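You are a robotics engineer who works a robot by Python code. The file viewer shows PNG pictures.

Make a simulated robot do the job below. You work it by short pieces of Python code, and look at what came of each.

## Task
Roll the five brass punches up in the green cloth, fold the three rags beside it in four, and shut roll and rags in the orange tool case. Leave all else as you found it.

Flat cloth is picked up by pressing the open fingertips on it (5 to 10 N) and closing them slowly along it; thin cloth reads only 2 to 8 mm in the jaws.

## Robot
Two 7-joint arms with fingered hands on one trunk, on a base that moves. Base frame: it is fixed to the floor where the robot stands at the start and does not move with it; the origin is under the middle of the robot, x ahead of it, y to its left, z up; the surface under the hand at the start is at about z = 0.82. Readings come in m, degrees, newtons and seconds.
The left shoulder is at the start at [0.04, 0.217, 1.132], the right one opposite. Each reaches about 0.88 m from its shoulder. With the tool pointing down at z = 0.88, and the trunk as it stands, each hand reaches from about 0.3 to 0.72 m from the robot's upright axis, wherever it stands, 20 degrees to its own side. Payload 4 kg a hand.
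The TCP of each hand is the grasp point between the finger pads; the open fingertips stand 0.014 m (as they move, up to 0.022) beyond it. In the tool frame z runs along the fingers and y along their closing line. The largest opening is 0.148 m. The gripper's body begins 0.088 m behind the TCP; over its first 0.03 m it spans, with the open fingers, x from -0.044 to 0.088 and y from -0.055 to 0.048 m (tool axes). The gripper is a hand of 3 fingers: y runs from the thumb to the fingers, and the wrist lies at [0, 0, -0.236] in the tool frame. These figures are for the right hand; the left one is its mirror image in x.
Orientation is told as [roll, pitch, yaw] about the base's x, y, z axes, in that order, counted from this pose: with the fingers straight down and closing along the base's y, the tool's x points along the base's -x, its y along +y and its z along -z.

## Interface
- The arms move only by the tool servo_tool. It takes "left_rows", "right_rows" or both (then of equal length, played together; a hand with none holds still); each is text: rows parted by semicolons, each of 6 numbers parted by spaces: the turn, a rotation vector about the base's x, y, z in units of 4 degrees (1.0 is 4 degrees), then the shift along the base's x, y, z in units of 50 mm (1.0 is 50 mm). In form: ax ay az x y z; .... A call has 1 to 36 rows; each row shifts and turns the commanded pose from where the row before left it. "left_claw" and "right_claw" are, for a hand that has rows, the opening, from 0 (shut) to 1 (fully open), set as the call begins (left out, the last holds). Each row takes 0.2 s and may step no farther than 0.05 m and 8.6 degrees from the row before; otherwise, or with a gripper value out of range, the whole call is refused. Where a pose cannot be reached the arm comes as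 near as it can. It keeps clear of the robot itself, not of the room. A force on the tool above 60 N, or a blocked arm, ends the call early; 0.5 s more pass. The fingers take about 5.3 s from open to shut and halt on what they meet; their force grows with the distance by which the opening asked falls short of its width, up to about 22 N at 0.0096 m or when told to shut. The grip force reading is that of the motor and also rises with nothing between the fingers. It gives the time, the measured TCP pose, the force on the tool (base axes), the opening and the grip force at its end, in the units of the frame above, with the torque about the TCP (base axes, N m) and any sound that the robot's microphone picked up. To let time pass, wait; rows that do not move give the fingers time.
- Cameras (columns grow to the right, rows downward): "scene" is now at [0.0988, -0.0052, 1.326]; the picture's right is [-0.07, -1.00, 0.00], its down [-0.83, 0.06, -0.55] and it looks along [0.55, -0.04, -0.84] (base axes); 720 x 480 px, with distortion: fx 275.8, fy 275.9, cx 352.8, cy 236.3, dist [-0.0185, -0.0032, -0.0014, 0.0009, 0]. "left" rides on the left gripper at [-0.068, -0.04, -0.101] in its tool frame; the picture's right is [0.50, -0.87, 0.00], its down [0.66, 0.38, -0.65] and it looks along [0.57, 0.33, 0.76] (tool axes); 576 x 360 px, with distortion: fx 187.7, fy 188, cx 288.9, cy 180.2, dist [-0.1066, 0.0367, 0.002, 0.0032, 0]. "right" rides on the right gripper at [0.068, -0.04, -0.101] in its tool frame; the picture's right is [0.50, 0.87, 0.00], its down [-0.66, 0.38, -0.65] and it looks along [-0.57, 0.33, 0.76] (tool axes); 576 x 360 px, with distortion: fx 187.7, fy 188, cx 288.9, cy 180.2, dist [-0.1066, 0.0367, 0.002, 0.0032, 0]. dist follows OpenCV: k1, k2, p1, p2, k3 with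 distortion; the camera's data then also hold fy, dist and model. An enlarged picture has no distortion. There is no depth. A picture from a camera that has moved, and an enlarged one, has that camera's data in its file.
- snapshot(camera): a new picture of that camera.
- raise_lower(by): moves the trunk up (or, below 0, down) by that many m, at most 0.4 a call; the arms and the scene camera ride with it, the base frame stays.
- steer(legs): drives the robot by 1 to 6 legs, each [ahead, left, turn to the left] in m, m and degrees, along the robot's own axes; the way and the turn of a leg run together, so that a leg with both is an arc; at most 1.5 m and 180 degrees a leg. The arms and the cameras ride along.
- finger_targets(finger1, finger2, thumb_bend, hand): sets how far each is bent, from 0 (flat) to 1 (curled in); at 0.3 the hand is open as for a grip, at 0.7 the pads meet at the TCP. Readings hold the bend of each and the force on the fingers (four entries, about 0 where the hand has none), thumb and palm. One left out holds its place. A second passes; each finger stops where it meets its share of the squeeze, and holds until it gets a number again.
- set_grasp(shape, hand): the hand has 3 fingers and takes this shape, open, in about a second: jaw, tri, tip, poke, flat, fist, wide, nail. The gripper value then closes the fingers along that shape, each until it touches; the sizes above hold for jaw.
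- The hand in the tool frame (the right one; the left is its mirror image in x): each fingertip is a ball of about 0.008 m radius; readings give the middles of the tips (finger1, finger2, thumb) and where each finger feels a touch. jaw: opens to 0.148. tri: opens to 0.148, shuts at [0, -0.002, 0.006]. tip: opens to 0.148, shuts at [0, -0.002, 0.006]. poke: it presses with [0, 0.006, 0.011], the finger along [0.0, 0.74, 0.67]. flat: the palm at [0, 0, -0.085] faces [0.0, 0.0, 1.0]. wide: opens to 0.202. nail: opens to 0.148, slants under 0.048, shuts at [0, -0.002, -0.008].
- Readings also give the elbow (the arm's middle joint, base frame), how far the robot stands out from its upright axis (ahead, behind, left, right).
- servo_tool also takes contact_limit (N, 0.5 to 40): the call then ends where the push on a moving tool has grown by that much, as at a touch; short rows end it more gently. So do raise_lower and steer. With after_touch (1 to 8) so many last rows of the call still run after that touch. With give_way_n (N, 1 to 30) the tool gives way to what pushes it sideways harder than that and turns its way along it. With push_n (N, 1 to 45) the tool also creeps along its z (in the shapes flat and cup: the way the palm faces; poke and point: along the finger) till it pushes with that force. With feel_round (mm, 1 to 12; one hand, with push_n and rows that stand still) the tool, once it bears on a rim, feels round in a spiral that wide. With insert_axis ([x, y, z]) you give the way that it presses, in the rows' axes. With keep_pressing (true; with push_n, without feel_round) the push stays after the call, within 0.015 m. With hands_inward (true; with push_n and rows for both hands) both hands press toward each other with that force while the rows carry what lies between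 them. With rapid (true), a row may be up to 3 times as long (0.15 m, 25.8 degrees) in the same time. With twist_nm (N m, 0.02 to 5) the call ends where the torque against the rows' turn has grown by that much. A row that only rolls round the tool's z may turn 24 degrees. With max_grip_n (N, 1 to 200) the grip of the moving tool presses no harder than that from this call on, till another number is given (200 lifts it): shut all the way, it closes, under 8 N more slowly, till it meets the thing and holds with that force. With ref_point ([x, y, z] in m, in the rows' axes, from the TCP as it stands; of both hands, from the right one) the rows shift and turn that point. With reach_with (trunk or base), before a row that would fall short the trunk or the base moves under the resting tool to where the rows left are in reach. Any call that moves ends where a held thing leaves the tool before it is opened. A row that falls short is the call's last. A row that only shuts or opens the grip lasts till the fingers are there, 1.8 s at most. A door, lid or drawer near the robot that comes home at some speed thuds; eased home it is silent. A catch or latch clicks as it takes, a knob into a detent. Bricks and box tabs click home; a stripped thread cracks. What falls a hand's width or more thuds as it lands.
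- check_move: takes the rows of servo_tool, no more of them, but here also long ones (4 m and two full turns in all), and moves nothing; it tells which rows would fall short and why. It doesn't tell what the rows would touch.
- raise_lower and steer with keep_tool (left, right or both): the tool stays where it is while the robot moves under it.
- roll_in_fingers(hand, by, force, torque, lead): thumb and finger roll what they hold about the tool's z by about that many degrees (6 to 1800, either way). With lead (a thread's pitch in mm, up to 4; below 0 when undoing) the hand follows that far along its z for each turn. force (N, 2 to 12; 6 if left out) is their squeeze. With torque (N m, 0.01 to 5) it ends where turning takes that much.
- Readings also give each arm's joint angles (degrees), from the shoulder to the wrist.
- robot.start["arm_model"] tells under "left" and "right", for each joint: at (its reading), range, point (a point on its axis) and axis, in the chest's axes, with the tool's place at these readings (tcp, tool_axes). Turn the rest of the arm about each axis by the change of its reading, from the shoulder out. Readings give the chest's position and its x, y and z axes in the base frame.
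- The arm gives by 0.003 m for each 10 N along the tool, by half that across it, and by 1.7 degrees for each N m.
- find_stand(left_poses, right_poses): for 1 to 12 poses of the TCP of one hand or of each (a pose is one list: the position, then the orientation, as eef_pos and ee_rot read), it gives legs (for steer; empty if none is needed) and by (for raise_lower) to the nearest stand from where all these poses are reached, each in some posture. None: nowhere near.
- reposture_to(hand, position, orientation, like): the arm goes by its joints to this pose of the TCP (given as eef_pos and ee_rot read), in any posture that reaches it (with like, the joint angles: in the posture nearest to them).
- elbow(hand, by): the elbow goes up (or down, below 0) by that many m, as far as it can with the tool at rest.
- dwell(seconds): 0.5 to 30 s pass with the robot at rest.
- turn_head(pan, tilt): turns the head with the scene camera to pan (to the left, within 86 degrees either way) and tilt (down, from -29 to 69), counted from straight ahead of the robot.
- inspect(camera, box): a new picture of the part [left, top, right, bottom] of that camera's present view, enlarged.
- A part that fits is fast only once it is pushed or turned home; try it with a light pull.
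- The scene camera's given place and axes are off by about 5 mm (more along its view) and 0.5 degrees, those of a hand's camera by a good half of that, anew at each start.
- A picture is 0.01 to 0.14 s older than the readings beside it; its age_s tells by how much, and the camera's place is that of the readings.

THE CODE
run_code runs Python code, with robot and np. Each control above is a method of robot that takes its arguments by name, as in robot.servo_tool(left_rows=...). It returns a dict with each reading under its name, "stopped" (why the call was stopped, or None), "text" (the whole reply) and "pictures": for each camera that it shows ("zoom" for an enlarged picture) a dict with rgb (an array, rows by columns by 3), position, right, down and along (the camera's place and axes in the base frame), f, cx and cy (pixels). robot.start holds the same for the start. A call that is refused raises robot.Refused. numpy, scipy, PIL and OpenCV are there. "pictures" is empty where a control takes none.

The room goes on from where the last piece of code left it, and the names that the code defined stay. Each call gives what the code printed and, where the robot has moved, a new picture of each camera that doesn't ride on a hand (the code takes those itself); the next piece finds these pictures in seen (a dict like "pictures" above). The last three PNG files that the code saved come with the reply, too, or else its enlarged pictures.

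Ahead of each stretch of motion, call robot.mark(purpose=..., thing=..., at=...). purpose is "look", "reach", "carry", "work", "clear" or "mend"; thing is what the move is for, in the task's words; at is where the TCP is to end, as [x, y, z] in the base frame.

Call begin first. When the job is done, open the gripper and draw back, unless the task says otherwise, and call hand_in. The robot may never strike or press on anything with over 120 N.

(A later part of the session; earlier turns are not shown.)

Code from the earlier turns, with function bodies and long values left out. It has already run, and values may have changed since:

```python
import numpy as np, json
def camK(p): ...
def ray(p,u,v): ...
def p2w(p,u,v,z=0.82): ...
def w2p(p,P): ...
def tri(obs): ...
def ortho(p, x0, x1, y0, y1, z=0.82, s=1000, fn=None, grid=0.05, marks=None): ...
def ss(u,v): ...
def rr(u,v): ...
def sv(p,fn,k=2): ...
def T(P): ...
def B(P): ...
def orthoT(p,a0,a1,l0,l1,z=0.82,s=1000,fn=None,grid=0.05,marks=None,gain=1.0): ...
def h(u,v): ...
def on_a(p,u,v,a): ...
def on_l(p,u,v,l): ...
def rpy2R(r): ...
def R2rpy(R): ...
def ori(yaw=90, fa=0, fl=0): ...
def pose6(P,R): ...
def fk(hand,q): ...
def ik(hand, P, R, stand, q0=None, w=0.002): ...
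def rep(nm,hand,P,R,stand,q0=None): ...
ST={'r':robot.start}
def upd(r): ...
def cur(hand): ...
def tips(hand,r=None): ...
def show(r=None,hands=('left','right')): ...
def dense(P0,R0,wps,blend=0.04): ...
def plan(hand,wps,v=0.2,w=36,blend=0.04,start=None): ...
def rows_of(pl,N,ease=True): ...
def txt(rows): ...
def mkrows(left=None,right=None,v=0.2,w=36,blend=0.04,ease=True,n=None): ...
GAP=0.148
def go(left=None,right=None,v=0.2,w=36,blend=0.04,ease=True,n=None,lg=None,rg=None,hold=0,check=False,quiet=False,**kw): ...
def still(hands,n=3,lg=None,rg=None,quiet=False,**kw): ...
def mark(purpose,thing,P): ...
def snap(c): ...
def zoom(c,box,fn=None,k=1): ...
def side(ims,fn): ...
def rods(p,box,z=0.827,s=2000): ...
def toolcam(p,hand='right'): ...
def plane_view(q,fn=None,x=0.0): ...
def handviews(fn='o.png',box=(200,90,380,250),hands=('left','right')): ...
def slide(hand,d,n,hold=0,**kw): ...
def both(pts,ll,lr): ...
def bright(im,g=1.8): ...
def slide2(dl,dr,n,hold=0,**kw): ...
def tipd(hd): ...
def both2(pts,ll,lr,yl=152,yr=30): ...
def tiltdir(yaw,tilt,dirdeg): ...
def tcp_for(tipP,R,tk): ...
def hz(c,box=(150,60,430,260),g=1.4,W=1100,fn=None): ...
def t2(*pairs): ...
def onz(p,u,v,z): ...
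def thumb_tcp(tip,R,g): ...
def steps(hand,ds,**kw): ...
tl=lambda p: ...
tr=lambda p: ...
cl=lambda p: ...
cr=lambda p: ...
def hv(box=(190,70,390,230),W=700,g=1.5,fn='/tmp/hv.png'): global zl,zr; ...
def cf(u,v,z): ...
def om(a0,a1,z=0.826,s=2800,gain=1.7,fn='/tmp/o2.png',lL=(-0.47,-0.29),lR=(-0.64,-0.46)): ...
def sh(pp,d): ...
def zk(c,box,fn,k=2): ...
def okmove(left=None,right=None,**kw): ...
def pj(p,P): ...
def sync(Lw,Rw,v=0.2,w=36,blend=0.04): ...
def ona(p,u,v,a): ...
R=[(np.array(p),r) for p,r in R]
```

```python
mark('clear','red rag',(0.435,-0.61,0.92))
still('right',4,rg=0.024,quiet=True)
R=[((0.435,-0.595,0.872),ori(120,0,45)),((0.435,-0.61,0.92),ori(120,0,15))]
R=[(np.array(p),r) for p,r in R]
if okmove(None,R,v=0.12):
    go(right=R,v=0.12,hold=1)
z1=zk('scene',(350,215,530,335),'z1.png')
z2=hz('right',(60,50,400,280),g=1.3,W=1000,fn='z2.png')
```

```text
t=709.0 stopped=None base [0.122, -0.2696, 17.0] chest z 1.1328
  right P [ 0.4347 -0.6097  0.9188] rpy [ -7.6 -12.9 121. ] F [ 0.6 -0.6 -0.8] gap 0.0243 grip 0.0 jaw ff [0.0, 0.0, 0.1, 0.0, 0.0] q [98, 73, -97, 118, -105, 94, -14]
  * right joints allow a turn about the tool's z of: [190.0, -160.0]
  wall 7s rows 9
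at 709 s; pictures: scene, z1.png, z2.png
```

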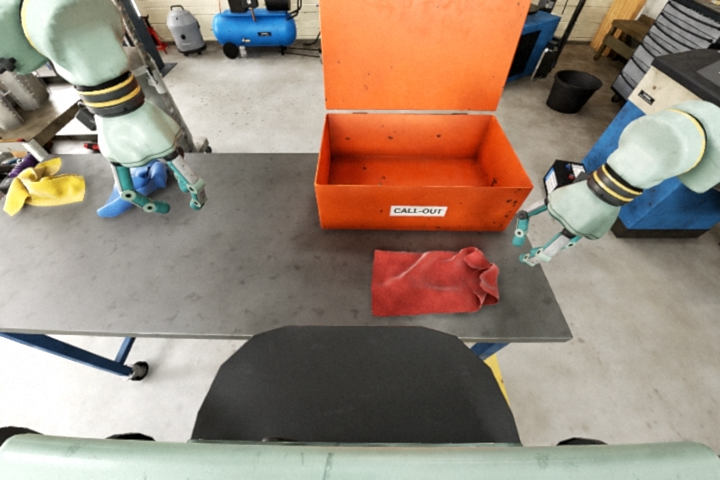

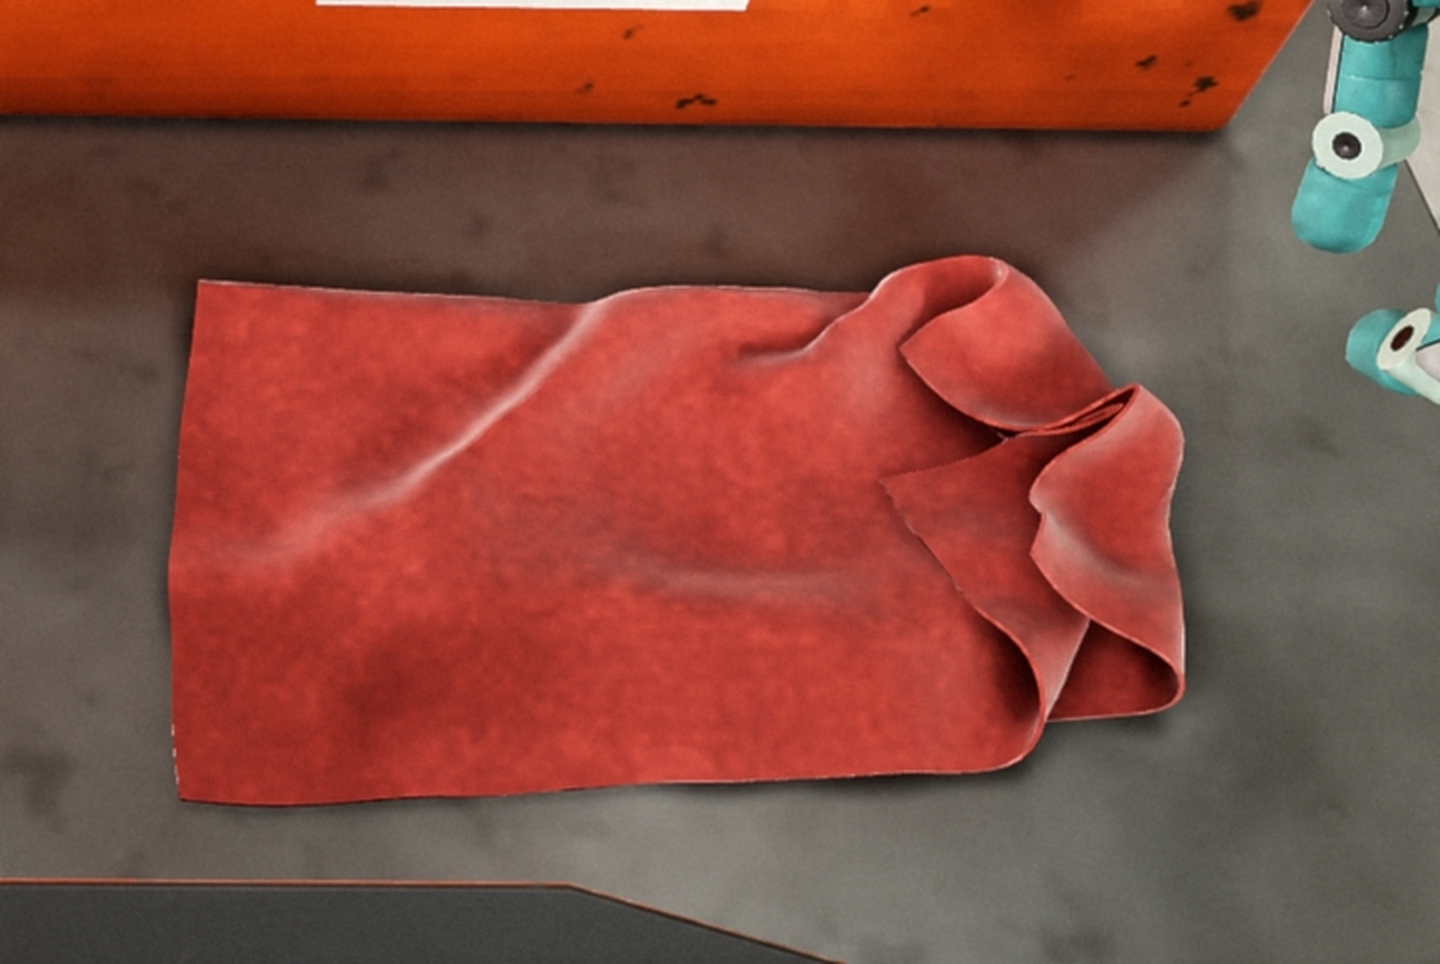

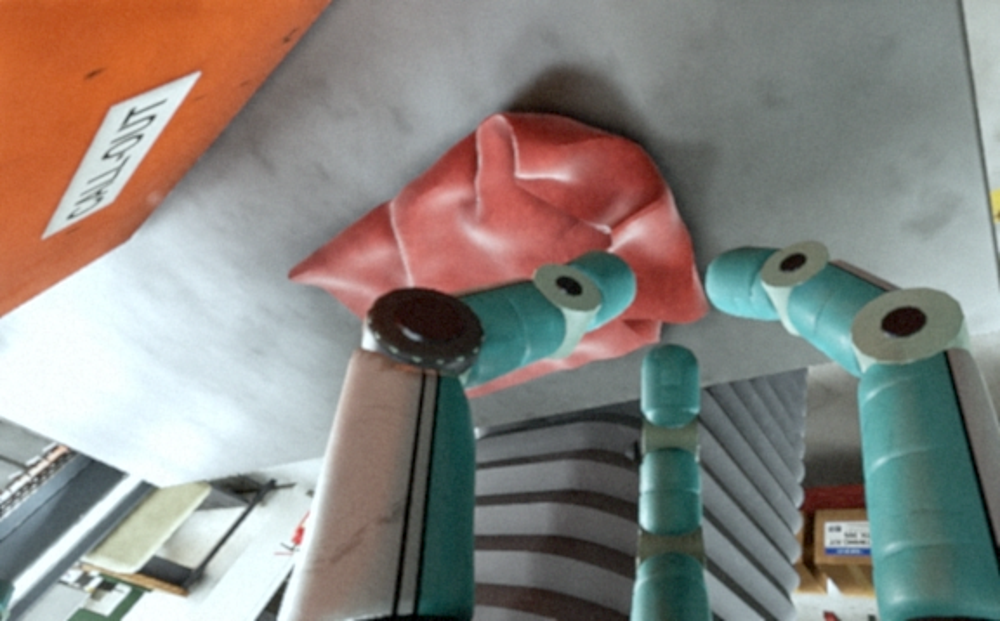

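```python
z1=zk('scene',(350,215,530,335),'z1.png')
zs=sh(z1,[0,0.006,0])
orthoT(zs,0.30,0.58,-0.66,-0.26,z=0.826,s=3000,fn='o.png',grid=0.025)
print(GAP)
for nm,uv in dict(innerTip=(880,480),outerTip=(1032,552),farTip=(900,348),innerLoop=(1040,700),outerLoop=(1183,690),mid=(1135,387),farLoop=(1000,262),LN=(180,798),LF=(198,282)).items():
    print(nm,[onz(zs,*uv,z).round(3) for z in (0.826,0.84)])
```

```text
0.148
innerTip [array([ 0.43 , -0.512,  0.826]), array([ 0.422, -0.506,  0.84 ])]
outerTip [array([ 0.409, -0.546,  0.826]), array([ 0.402, -0.539,  0.84 ])]
farTip [array([ 0.472, -0.527,  0.826]), array([ 0.463, -0.521,  0.84 ])]
innerLoop [array([ 0.368, -0.537,  0.826]), array([ 0.362, -0.53 ,  0.84 ])]
outerLoop [array([ 0.371, -0.574,  0.826]), array([ 0.365, -0.566,  0.84 ])]
mid [array([ 0.46 , -0.588,  0.826]), array([ 0.451, -0.58 ,  0.84 ])]
farLoop [array([ 0.501, -0.563,  0.826]), array([ 0.491, -0.555,  0.84 ])]
LN [array([ 0.341, -0.323,  0.826]), array([ 0.336, -0.322,  0.84 ])]
LF [array([ 0.493, -0.334,  0.826]), array([ 0.483, -0.333,  0.84 ])]
at 709 s; pictures: z1.png, o.png
```

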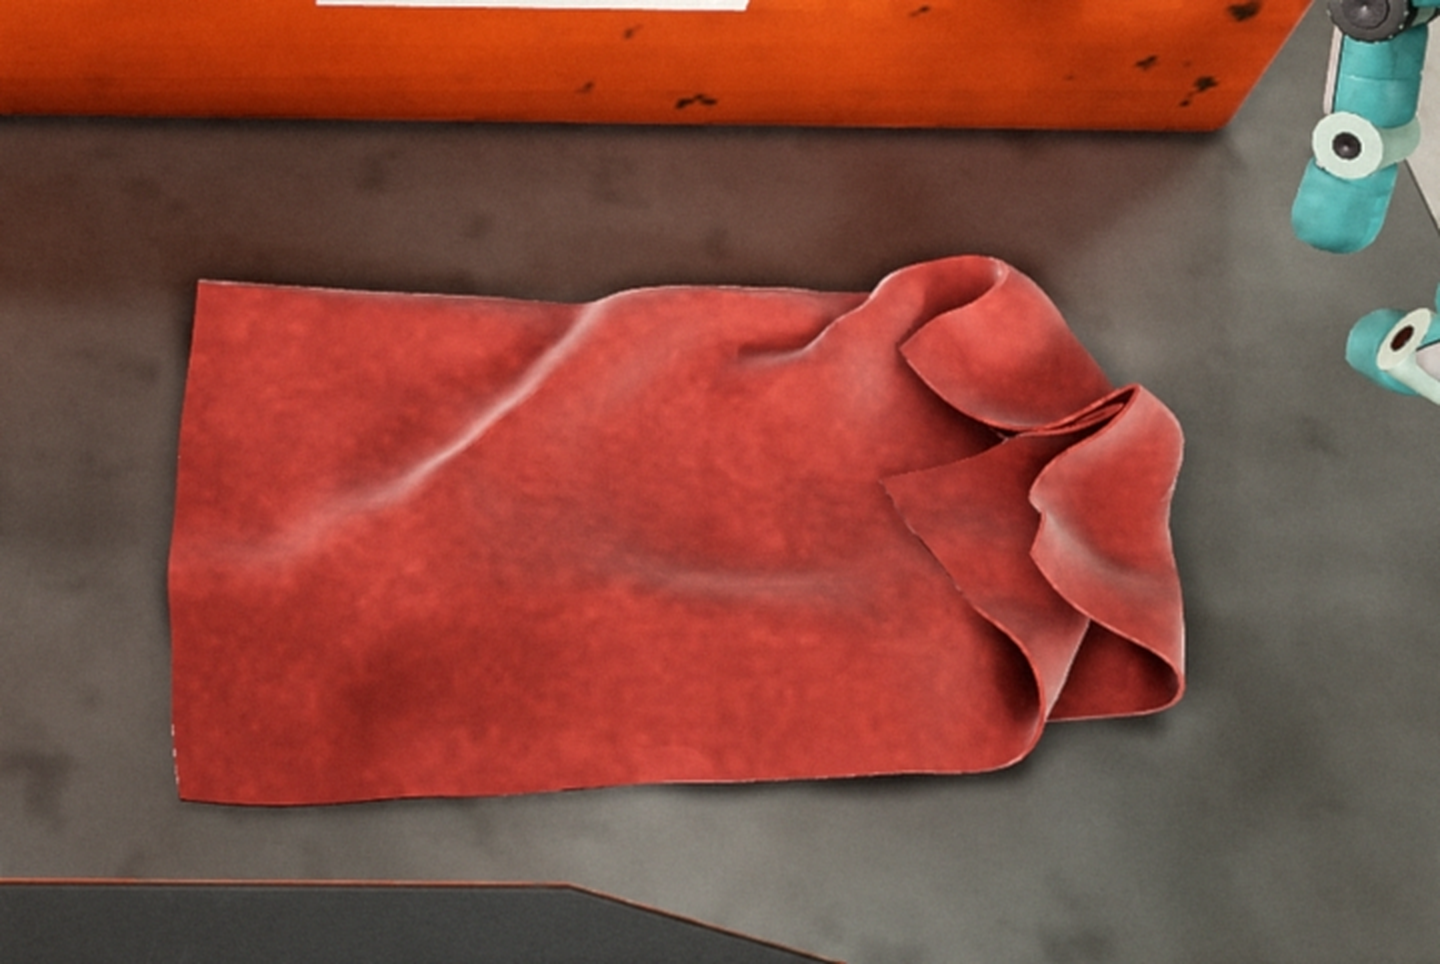

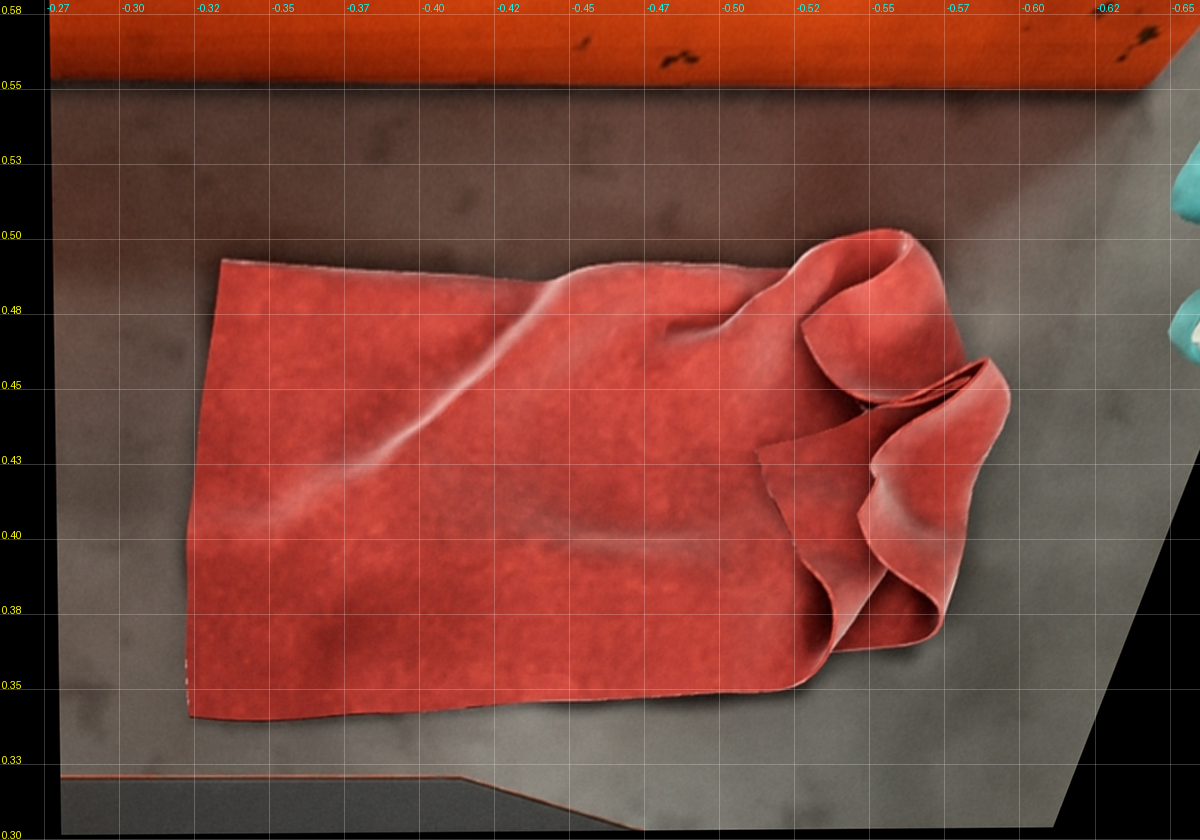

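```python
def tipz(r): return 0.014-0.008*((r-0.045)/0.037)**2
def tipmodel(gap):
    r=gap/2+0.008; z=tipz(r)
    return np.array([[0.866*r,0.5*r,z],[-0.866*r,0.5*r,z],[0,-r,z]])
print(ST['r']['left_fingertips'],tipmodel(0.04).round(4)); print(ST['r']['right_fingertips'],tipmodel(0.0243).round(4))
def low2(R,gap,c):
    t=tipmodel(gap)@R.T; i=np.argsort(t[:,2])[:2]
    return np.array(c,float)-t[i].mean(0), t
RL=ori(120,0,-28); PL,tl=low2(RL,0.06,(0.415,-0.345,0.845))
RR=ori(120,0,-14); PR,tr=low2(RR,0.06,(0.425,-0.475,0.842))
print(PL,tl.round(3),PR,tr.round(3))
L=[(np.array([0.43,-0.24,0.92]),ori(115,0,-22)),(PL+[0,0,0.025],RL),(PL,RL)]
R=[(np.array([0.425,-0.53,0.905]),ori(120,0,-6)),(PR+[0,0,0.02],RR),(PR,RR)]
print(sync(L,R))
print(okmove(L,R,v=0.2))
```

```text
[[-0.0242, 0.0143, 0.0061], [0.0236, 0.0147, 0.006], [0.0004, -0.0282, 0.0057]] [[ 0.0242  0.014   0.0123]
 [-0.0242  0.014   0.0123]
 [ 0.     -0.028   0.0123]]
[[0.0184, 0.0101, 0.0057], [-0.0171, 0.0096, 0.0059], [-0.0002, -0.0201, 0.0063]] [[ 0.0174  0.0101  0.0104]
 [-0.0174  0.0101  0.0104]
 [ 0.     -0.0202  0.0104]]
[ 0.415  -0.3553  0.866 ] [[-0.    -0.04   0.006]
 [-0.033  0.01  -0.021]
 [ 0.033  0.01  -0.021]] [ 0.425  -0.4901  0.8599] [[-0.    -0.04  -0.004]
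 [-0.033  0.015 -0.018]
 [ 0.033  0.015 -0.018]]
[0.589 0.548 0.499 0.45  0.402 0.354 0.306 0.255 0.203 0.153 0.136 0.135]
True
at 709 s; pictures: scene
```

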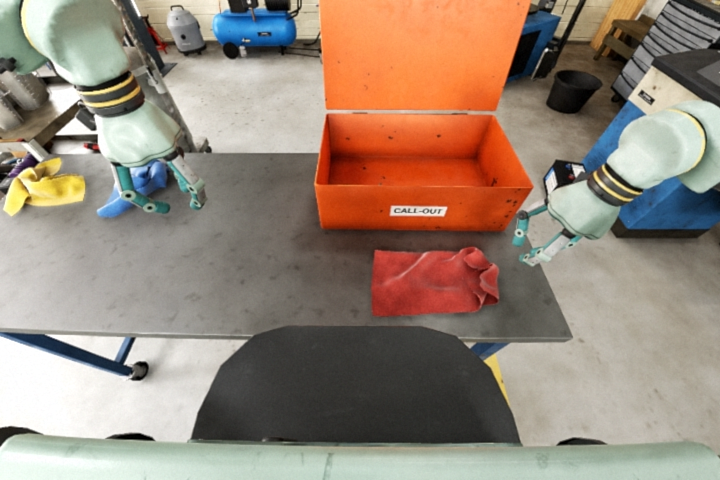

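```python
def tipz(r): return 0.006
RL=ori(120,0,-28); PL,tl=low2(RL,0.06,(0.415,-0.343,0.842))
RR=ori(120,0,-14); PR,tr=low2(RR,0.06,(0.425,-0.478,0.842))
L=[(np.array([0.43,-0.24,0.92]),ori(115,0,-22)),(PL+[0,0,0.025],RL),(PL,RL)]
R=[(np.array([0.425,-0.53,0.905]),ori(120,0,-6)),(PR+[0,0,0.02],RR),(PR,RR)]
mark('mend','red rag',PR)
if okmove(L,R,v=0.2):
    go(left=L,right=R,v=0.2,lg=0.06,rg=0.06)
    slide('left',(0,0,-0.016),4,contact_limit=4)
    print(tips('left').round(4)); print(tips('right').round(4))
z1=zk('scene',(330,200,530,335),'z1.png')
z2=hz('right',(100,50,440,280),g=1.3,W=1000,fn='z2.png')
```

```text
t=712.5 stopped=None base [0.122, -0.2696, 17.0] chest z 1.1313
  left P [ 0.4156 -0.3554  0.8563] rpy [ 15.   24.  123.2] F [ 0.5 -2.8  1.8] gap 0.0598 grip 0.0 jaw ff [0.0, 0.0, 0.0, 0.1, 0.0] q [86, 21, -99, 120, -121, 65, 113]
  right P [ 0.4249 -0.4956  0.8528] rpy [  7.2  11.7 120.8] F [ 0.6 -0.2  0.3] gap 0.0597 grip 0.1 jaw ff [0.0, 0.1, 0.0, 0.0, 0.1] q [96, 38, -108, 126, -130, 109, 24]
  * left joints allow a turn about the tool's z of: [360.0, -100.0] | right joints allow a turn about the tool's z of: [180.0, -210.0]
  wall 7s rows 12
t=714.1 stopped=stopped in row 4 (left hand): the force on the tool changed by as much as was asked; the commanded pose now lies on the row's line, as far along as the tool got base [0.122, -0.2696, 17.0] chest z 1.1313
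  left P [ 0.4157 -0.3548  0.8447] rpy [ 14.8  24.  123.2] F [ 1.6 -2.5  3.6] gap 0.0592 grip 0.1 jaw ff [0.0, 0.0, 0.1, 0.0, 0.0] q [85, 21, -100, 120, -122, 64, 113]
  * left joints allow a turn about the tool's z of: [360.0, -100.0] | stopped in row 4 (left hand): the force on the tool changed by as much as was asked; the commanded pose now lies on the row's line, as far along as the tool got
[[ 0.3835 -0.3416  0.8304]
 [ 0.4157 -0.3921  0.8574]
 [ 0.4478 -0.3411  0.8305]]
[[ 0.4252 -0.5349  0.8557]
 [ 0.392  -0.4779  0.8426]
 [ 0.4582 -0.479   0.8422]]
at 714 s; pictures: scene, z1.png, z2.png
```

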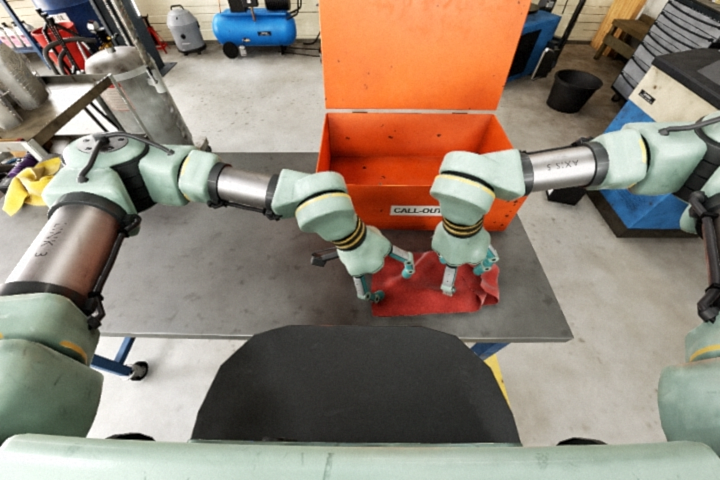

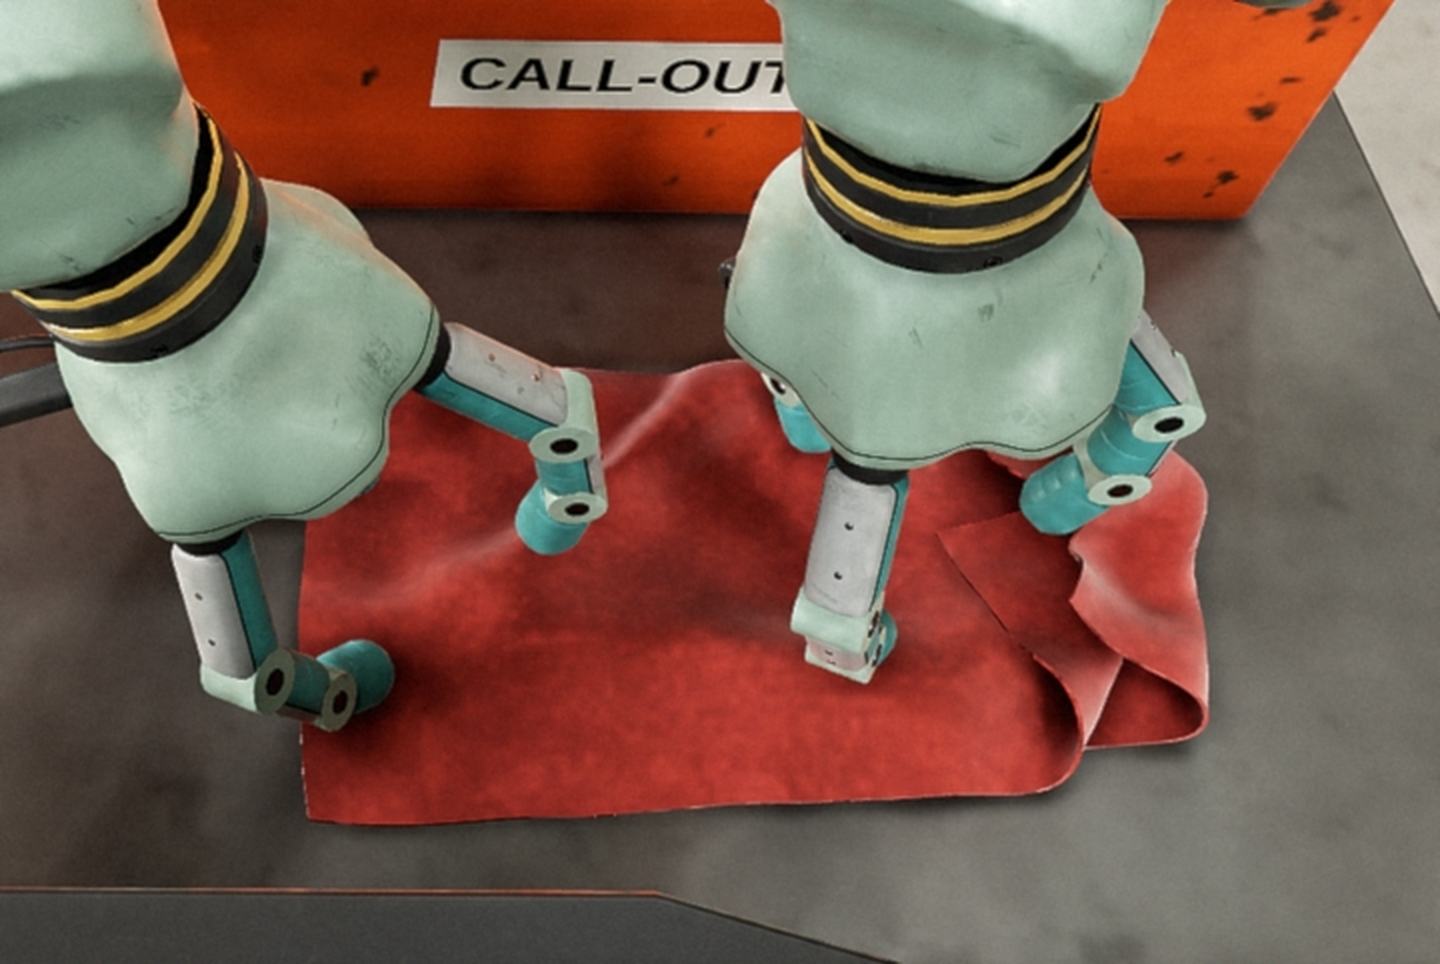

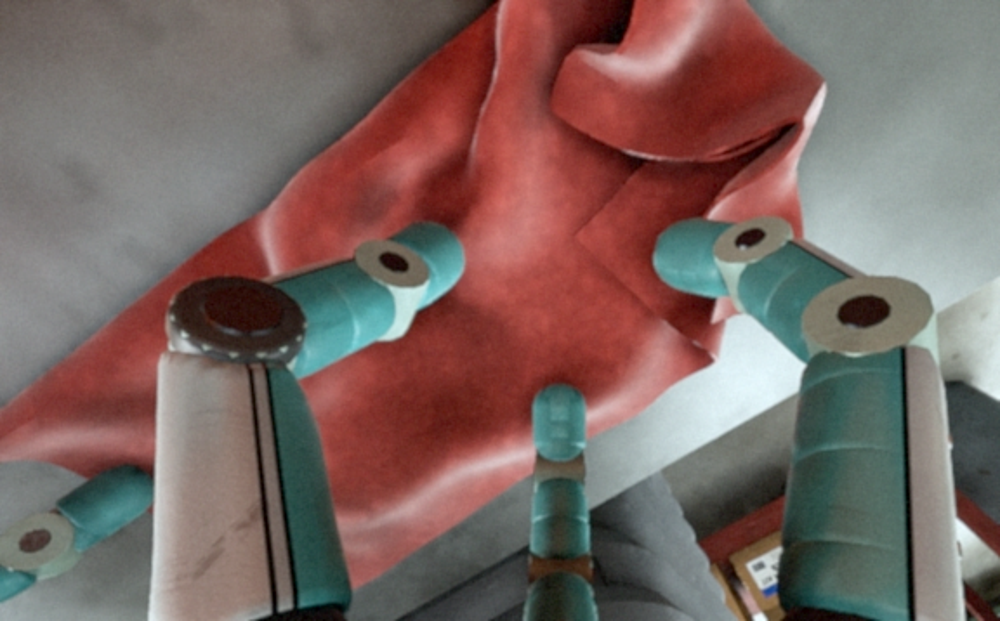

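```python
P1,_=low2(RR,0.07,(0.425,-0.492,0.833))
P2,_=low2(RR,0.085,(0.425,-0.53,0.8325))
P3,_=low2(RR,0.085,(0.427,-0.645,0.8325))
PLc,RLc=cur('left')
mark('mend','red rag',P3)
slide('left',(0,0,-0.0012),1)
R=[(P1,RR),(P2,RR),(P3,RR)]
if okmove(None,R,v=0.08):
    go(right=R,v=0.08,blend=0.01,rg=0.085)
    show()
z1=zk('scene',(350,200,560,340),'z1.png')
z2=hz('right',(40,50,440,320),g=1.3,W=1000,fn='z2.png')
```

```text
t=714.7 stopped=None base [0.122, -0.2696, 17.0] chest z 1.1313
  left P [ 0.4153 -0.3553  0.8444] rpy [ 14.8  24.  123.2] F [ 1.  -1.9  5.8] gap 0.0601 grip 0.1 jaw ff [0.0, 0.1, 0.0, 0.1, 0.0] q [85, 21, -100, 120, -122, 64, 113]
  * left joints allow a turn about the tool's z of: [360.0, -100.0]
t=717.9 stopped=None base [0.122, -0.2696, 17.0] chest z 1.1313
  right P [ 0.4267 -0.6685  0.8443] rpy [  7.   12.1 120.8] F [ 0.6  0.6 -0.2] gap 0.0847 grip 0.1 jaw ff [0.1, 0.0, 0.0, 0.1, 0.1] q [102, 64, -117, 124, -134, 103, -1]
  * right joints allow a turn about the tool's z of: [200.0, -180.0]
  wall 14s rows 13
t=717.9 stopped=None base [0.122, -0.2696, 17.0] chest z 1.1313
  left P [ 0.4155 -0.3551  0.8446] rpy [ 14.7  24.  123.1] F [ 0.7 -2.2  5.6] gap 0.0594 grip 0.1 jaw ff [0.0, 0.1, 0.0, 0.0, 0.0] q [85, 22, -100, 120, -122, 64, 113]
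  right P [ 0.4267 -0.6685  0.8443] rpy [  7.   12.1 120.8] F [ 0.6  0.6 -0.2] gap 0.0847 grip 0.1 jaw ff [0.1, 0.0, 0.0, 0.1, 0.1] q [102, 64, -117, 124, -134, 103, -1]
  * right joints allow a turn about the tool's z of: [200.0, -180.0]
at 718 s; pictures: scene, z1.png, z2.png
```

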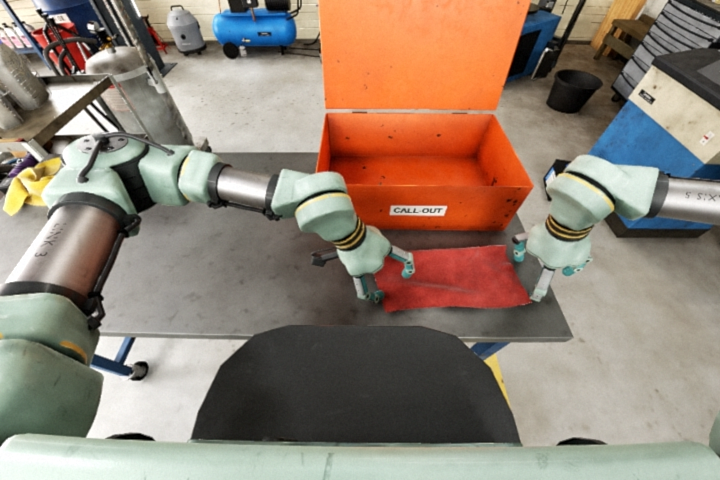

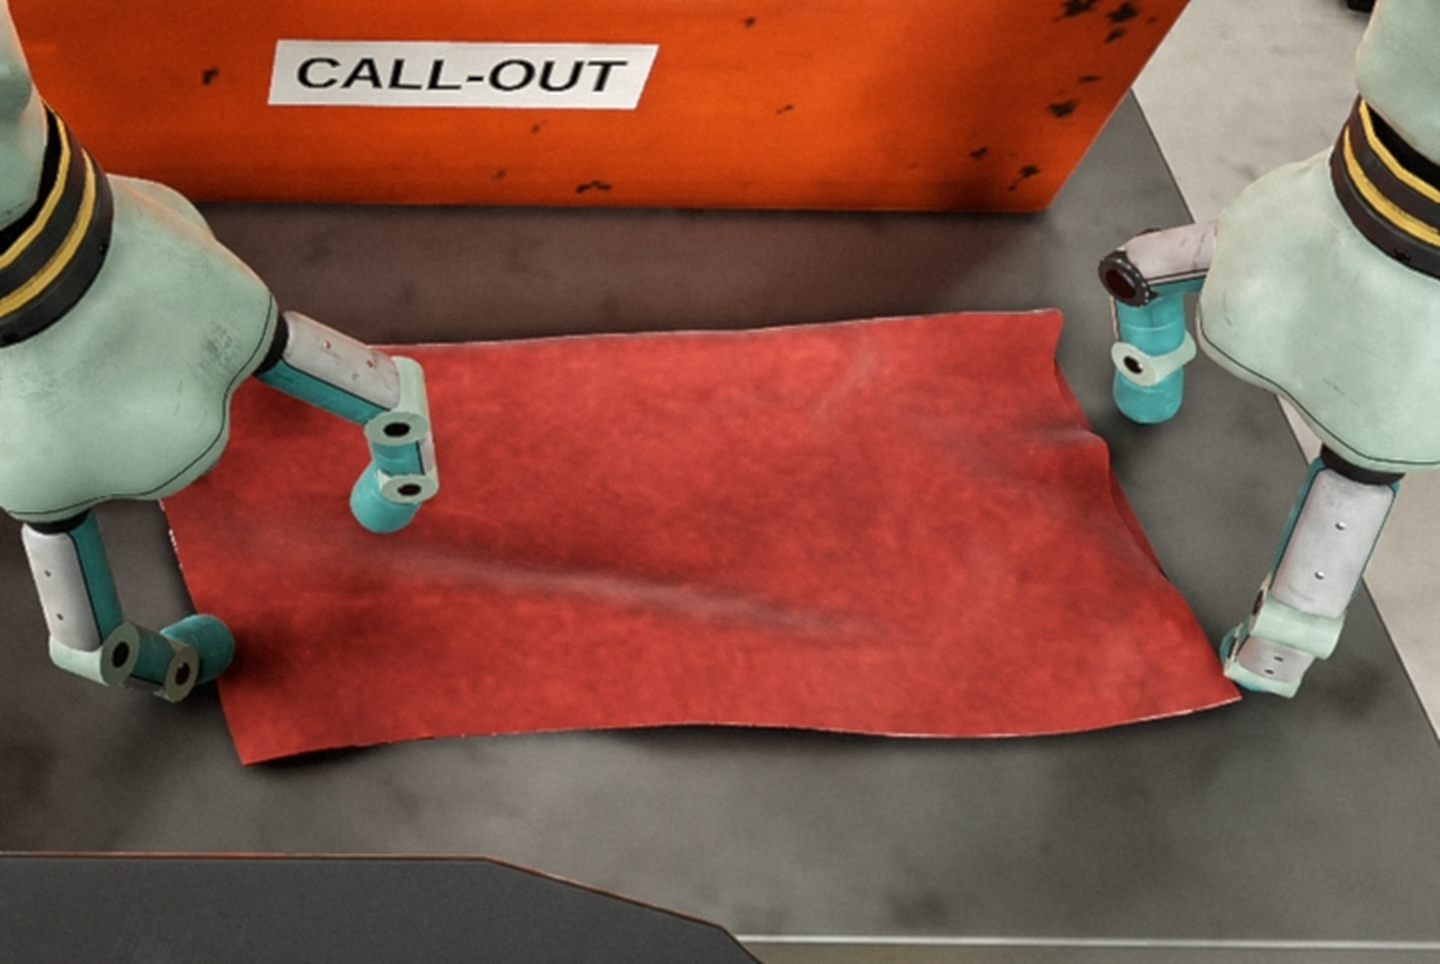

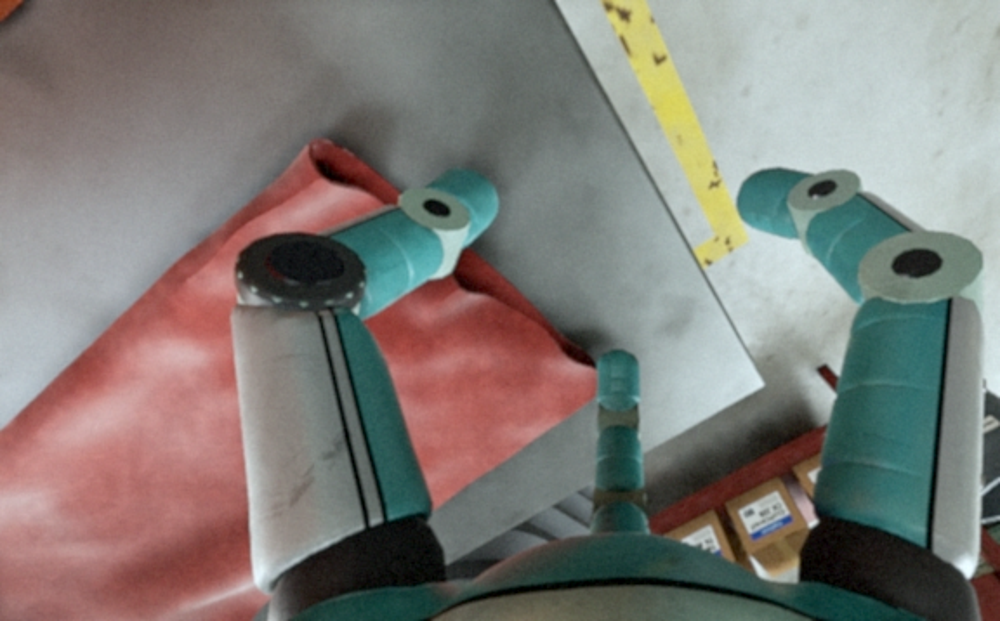

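```python
zs=sh(z1,[0,0.006,0])
RFc=onz(zs,1060,310,0.826); RNc=onz(zs,1241,698,0.826); LNc=onz(zs,243,764,0.826); print(RFc,RNc,LNc)
L=[(cur('left')[0]+[0,0.005,0.04],RL),(np.array([0.44,-0.10,1.0]),ori(105,0,-5))]
R=[(cur('right')[0]+[0,0,0.035],ori(110,0,-10)),(np.array([0.43,-0.465,0.895]),ori(3,0,0))]
mark('reach','red rag',(0.43,-0.465,0.84))
print(sync(L,R))
if okmove(L,R,v=0.2,w=40):
    go(left=L,right=R,v=0.2,w=40,rg=0.05,lg=0.04)
z1=zk('scene',(350,200,560,340),'z1.png')
z2=hz('right',(0,0,576,360),g=1.3,W=1200,fn='z2.png')
print(ST['r']['text'])
```

```text
[ 0.5075 -0.6334  0.826 ] [ 0.369  -0.6395  0.826 ] [ 0.347  -0.3495  0.826 ]
[0.314 0.315 0.314 0.317 0.321 0.324 0.328 0.333 0.337 0.341 0.346 0.35  0.355 0.36  0.365 0.37  0.375 0.378 0.38 ]
t=722.3 stopped=None base [0.122, -0.2696, 17.0] chest z 1.1305
  left P [ 0.4397 -0.1005  0.9988] rpy [  1.6   4.9 105.4] F [0.8 0.5 0.8] gap 0.0398 grip 0.0 jaw ff [0.0, 0.0, 0.1, 0.1, 0.1] q [118, 47, -105, 121, -99, 96, 56]
  right P [ 0.4307 -0.4648  0.8948] rpy [-0.2  0.2  3. ] F [ 0.3 -0.8 -0.2] gap 0.049 grip 0.1 jaw ff [0.0, 0.1, 0.1, 0.0, 0.1] q [86, 43, -84, 127, -130, 116, 132]
  * left joints allow a turn about the tool's z of: [220.0, -120.0] | right joints allow a turn about the tool's z of: [70.0, -320.0]
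  wall 6s rows 17
time_s: 722.3
left_eef_pos: [0.45, 0.0309, 0.9988]
left_ee_rot: [1.6, 4.9, 122.2]
left_wrist_force: [0.6, 0.7, 0.8]
left_wrist_torque: [-0.08, 0.09, 0.0]
left_finger_gap: 0.0398
left_grasp_force: 0.0
left_shape: jaw
left_bend: [0.59, 0.59, 0.59]
left_finger forces: [0.0, 0.0, 0.1, 0.1, 0.1, 0.0]
left_fingertips: [[-0.0239, 0.0135, 0.0056], [0.0239, 0.0142, 0.0058], [0.0, -0.0282, 0.0054]]
left_joint angles: [117.6, 46.9, -105.3, 121.1, -98.7, 96.3, 56.3]
left_elbow: [0.252, 0.256, 1.25]
right_eef_pos: [0.5467, -0.3205, 0.8948]
right_ee_rot: [-0.2, 0.2, 19.8]
right_wrist_force: [0.5, -0.7, -0.2]
right_wrist_torque: [0.14, 0.06, -0.02]
right_finger_gap: 0.049
right_grasp_force: 0.1
right_shape: jaw
right_bend: [0.57, 0.57, 0.57]
right_finger forces: [0.0, 0.1, 0.1, 0.0, 0.1, 0.1]
right_fingertips: [[0.0269, 0.0168, 0.0062], [-0.0275, 0.0159, 0.006], [0.0, -0.0337, 0.0063]]
right_joint angles: [85.5, 43.4, -83.8, 126.6, -129.7, 116.1, 131.8]
right_elbow: [0.563, -0.599, 1.112]
left joints allow a turn about the tool's z of: [220.0, -120.0]
right joints allow a turn about the tool's z of: [70.0, -320.0]
trunk travel left (down, up): [-0.302, 0.203]
robot x, y, heading: [0.122, -0.2696, 17.0]
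stands out: [0.47, 0.28, 0.53, 0.51]
chest position: [0.1241, -0.269, 1.1305]
chest axes: [[0.9547, 0.2976, -0.0042], [-0.2976, 0.9547, -0.0002], [0.0039, 0.0014, 1.0]]
head pan, tilt: [-0.1, 52.0]
at 722 s; pictures: scene, z1.png, z2.png
```

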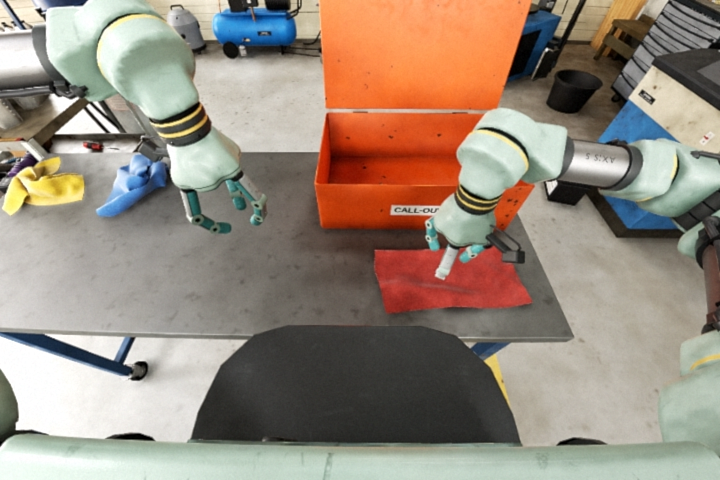

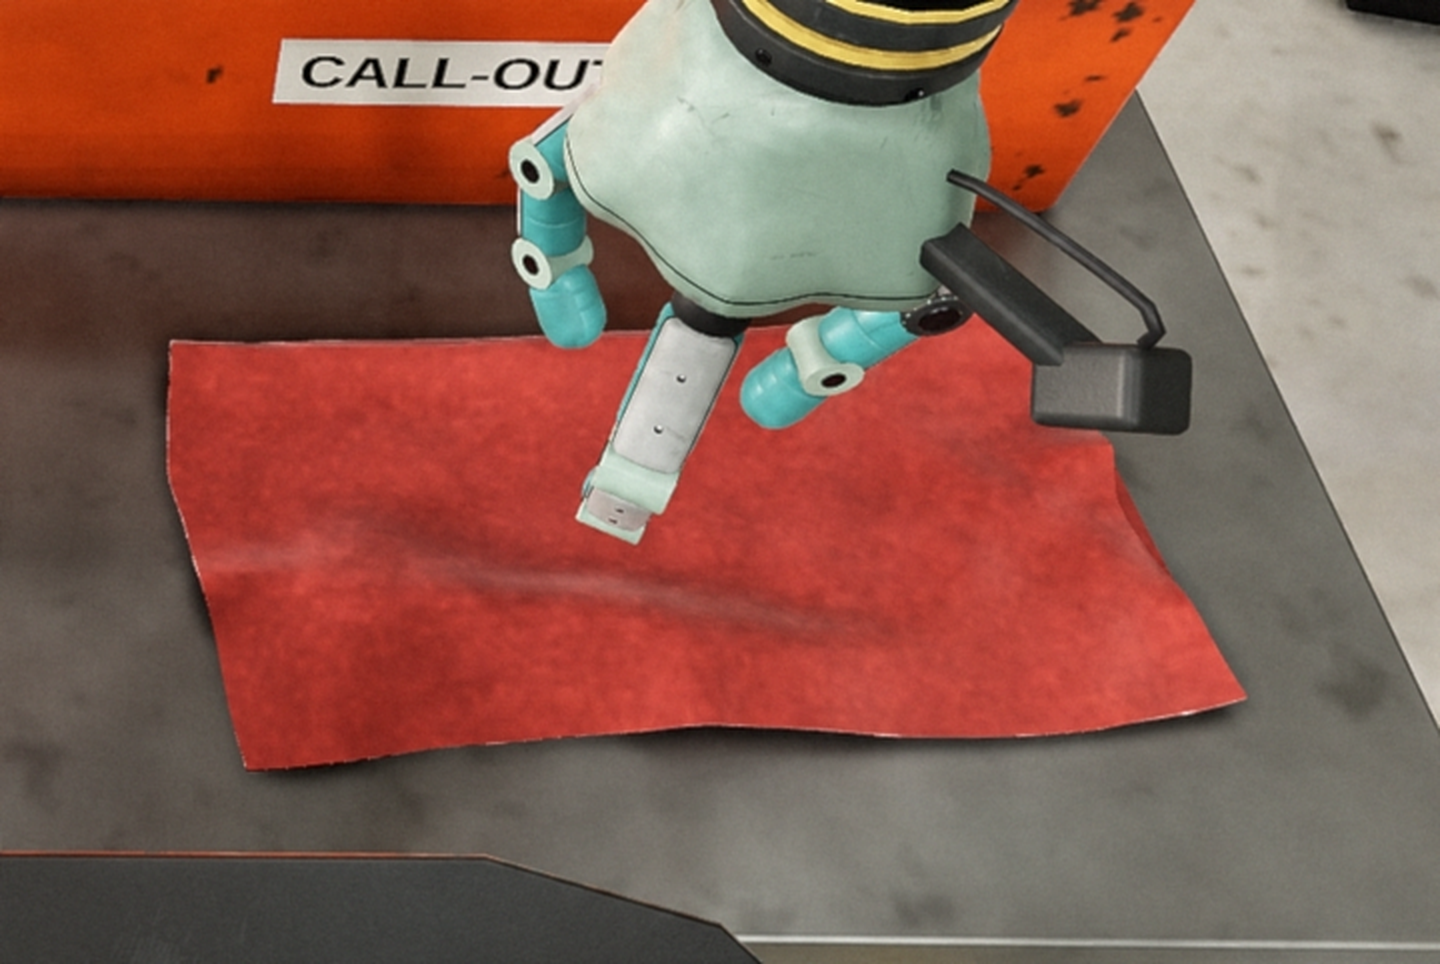

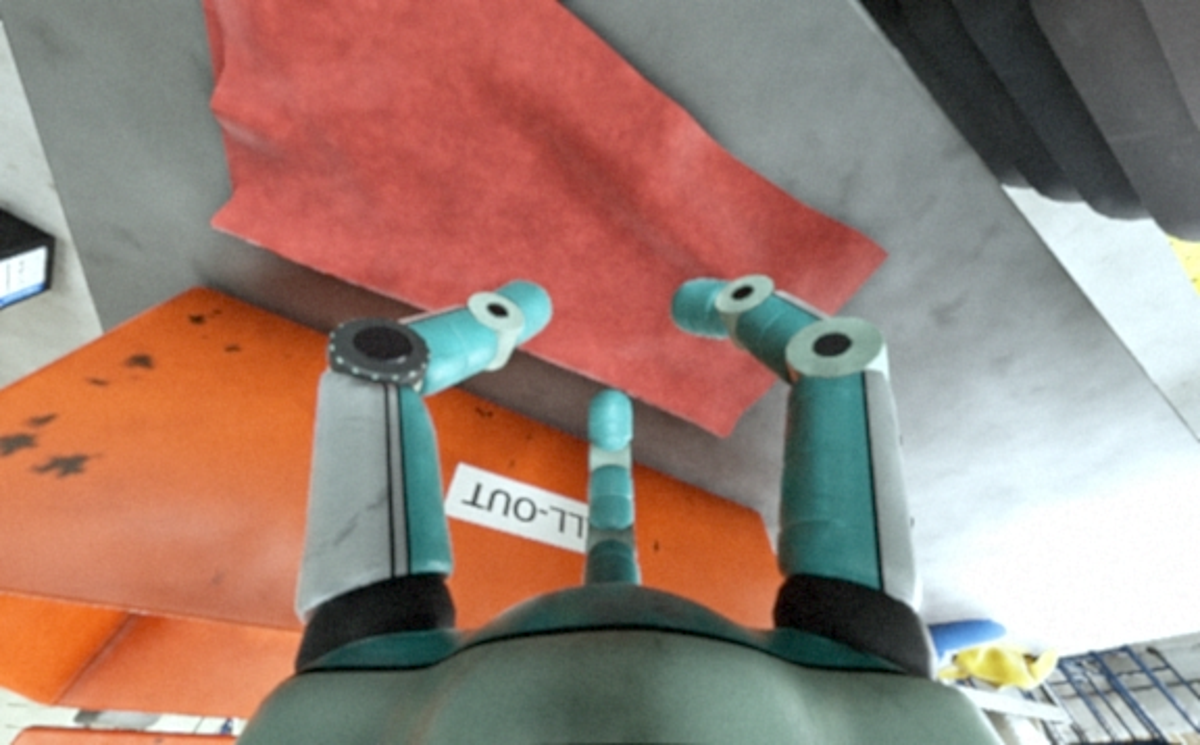

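```python
zs=sh(z1,[0,0.006,0])
C=np.array([onz(zs,170,340,0.826),onz(zs,246,770,0.826),onz(zs,1246,699,0.828),RFc]); print(C, C.mean(0))
for uv in ((725,437),(887,256),(211,223)): print(onz(z2,*uv,0.826))
print('mid near',onz(zs,720,726,0.83),'mid far',onz(zs,620,332,0.828), 'mid L',onz(zs,195,560,0.827),'mid R',onz(zs,1135,505,0.826))
```

```text
[[ 0.4929 -0.3336  0.826 ]
 [ 0.3452 -0.3489  0.826 ]
 [ 0.368  -0.6378  0.828 ]
 [ 0.5075 -0.6334  0.826 ]] [ 0.4284 -0.4884  0.8265]
[ 0.4899 -0.3255  0.826 ]
[ 0.3502 -0.3569  0.826 ]
[ 0.5094 -0.6297  0.826 ]
mid near [ 0.3577 -0.4838  0.83  ] mid far [ 0.4959 -0.4821  0.828 ] mid L [ 0.4109 -0.3377  0.827 ] mid R [ 0.4329 -0.6301  0.826 ]
at 722 s; pictures: none, as the robot has not moved
```

```python
mark('reach','red rag',(0.426,-0.462,0.838))
r=upd(robot.finger_targets(finger1=0.68,finger2=0.68,thumb_bend=0.46,hand='right')); show(r,('right',)); print(r['right_bend'],r['right_fingertips'])
R0=ori(4,0,0)
go(right=[(np.array([0.426,-0.462,0.85]),R0)],v=0.1)
print(ST['r']['right_bend'],ST['r']['right_fingertips'])
r=slide('right',(0,0,-0.018),4,contact_limit=5)
print(r['right_bend'],r['right_fingertips'],tips('right').round(4))
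```

```text
t=723.3 stopped=None base [0.122, -0.2696, 17.0] chest z 1.1305
  right P [ 0.4309 -0.4651  0.8948] rpy [-0.2  0.2  3. ] F [ 0.1 -0.7 -0.1] gap 0.0451 grip 0.2 fingers ff [0.0, 0.0, 0.0, 0.0, 0.0] q [86, 43, -84, 127, -130, 116, 132]
[0.67, 0.67, 0.46] [[0.0113, 0.0068, 0.0062], [-0.0121, 0.0064, 0.0055], [-0.0006, -0.052, 0.0057]]
t=724.5 stopped=None base [0.122, -0.2696, 17.0] chest z 1.1305
  right P [ 0.4259 -0.4618  0.8496] rpy [ 0.3 -0.2  4.1] F [ 0.7 -0.4  0.6] gap 0.0445 grip 0.0 fingers ff [0.0, 0.0, 0.0, 0.0, 0.0] q [80, 43, -86, 127, -135, 112, 133]
  * right joints allow a turn about the tool's z of: [60.0, -330.0]
  wall 1s rows 4
[0.68, 0.68, 0.46] [[0.0118, 0.0056, 0.0059], [-0.0096, 0.0061, 0.0057], [-0.0006, -0.052, 0.0057]]
t=726.1 stopped=stopped in row 4 (right hand): the force on the tool changed by as much as was asked; the commanded pose now lies on the row's line, as far along as the tool got base [0.122, -0.2696, 17.0] chest z 1.1315
  right P [ 0.426  -0.4615  0.8361] rpy [ 0.3 -0.2  4.1] F [-0.2 -0.4  2. ] gap 0.0443 grip 0.0 fingers ff [0.0, 0.0, 0.0, 0.0, 0.0] q [79, 43, -88, 127, -136, 110, 134]
  * right joints allow a turn about the tool's z of: [60.0, -330.0] | stopped in row 4 (right hand): the force on the tool changed by as much as was asked; the commanded pose now lies on the row's line, as far along as the tool got
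[0.68, 0.68, 0.46] [[0.0106, 0.0062, 0.0058], [-0.0096, 0.0061, 0.0057], [-0.0002, -0.0527, 0.006]] [[ 0.415  -0.4561  0.8303]
 [ 0.4351 -0.4547  0.8305]
 [ 0.43   -0.514   0.8298]]
at 726 s; pictures: scene
```

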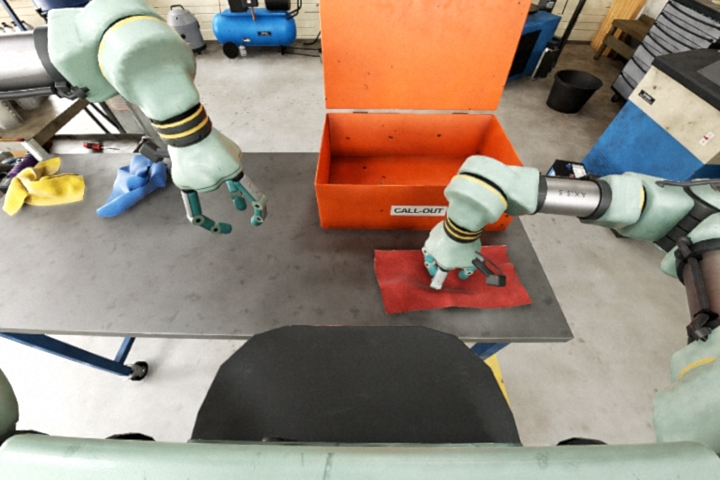

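```python
mark('work','red rag',(0.426,-0.462,0.835))
r=still('right',4,push_n=8); print(r['right_bend'],r['right_shape'])
r=upd(robot.finger_targets(thumb_bend=0.8,hand='right')); show(r,('right',)); print(r['right_bend'],r['right_fingertips'])
z1=zk('scene',(370,215,540,330),'z1.png')
z2=hz('right',(130,50,430,260),g=1.3,W=1000,fn='z2.png')
```

```text
t=727.1 stopped=None base [0.122, -0.2696, 17.0] chest z 1.1315
  right P [ 0.426  -0.4615  0.8357] rpy [ 0.3 -0.3  4.1] F [0.2 0.  7.3] gap 0.0441 grip 0.0 fingers ff [0.1, 0.1, 0.0, 0.1, 0.0] q [79, 43, -88, 127, -136, 110, 134]
  * right joints allow a turn about the tool's z of: [60.0, -330.0]
[0.68, 0.69, 0.46] fingers
t=728.5 stopped=None base [0.122, -0.2696, 17.0] chest z 1.1315
  right P [ 0.4261 -0.4621  0.836 ] rpy [ 0.3 -0.4  4.1] F [ 0.5 -1.9  9.1] gap 0.0037 grip 0.1 fingers ff [0.1, 0.0, 0.1, 0.0, 0.0] q [79, 43, -88, 127, -136, 109, 134]
[0.68, 0.68, 0.68] [[0.0101, 0.0086, 0.0059], [-0.01, 0.0081, 0.0058], [0.0001, -0.007, 0.0018]]
at 729 s; pictures: scene, z1.png, z2.png
```

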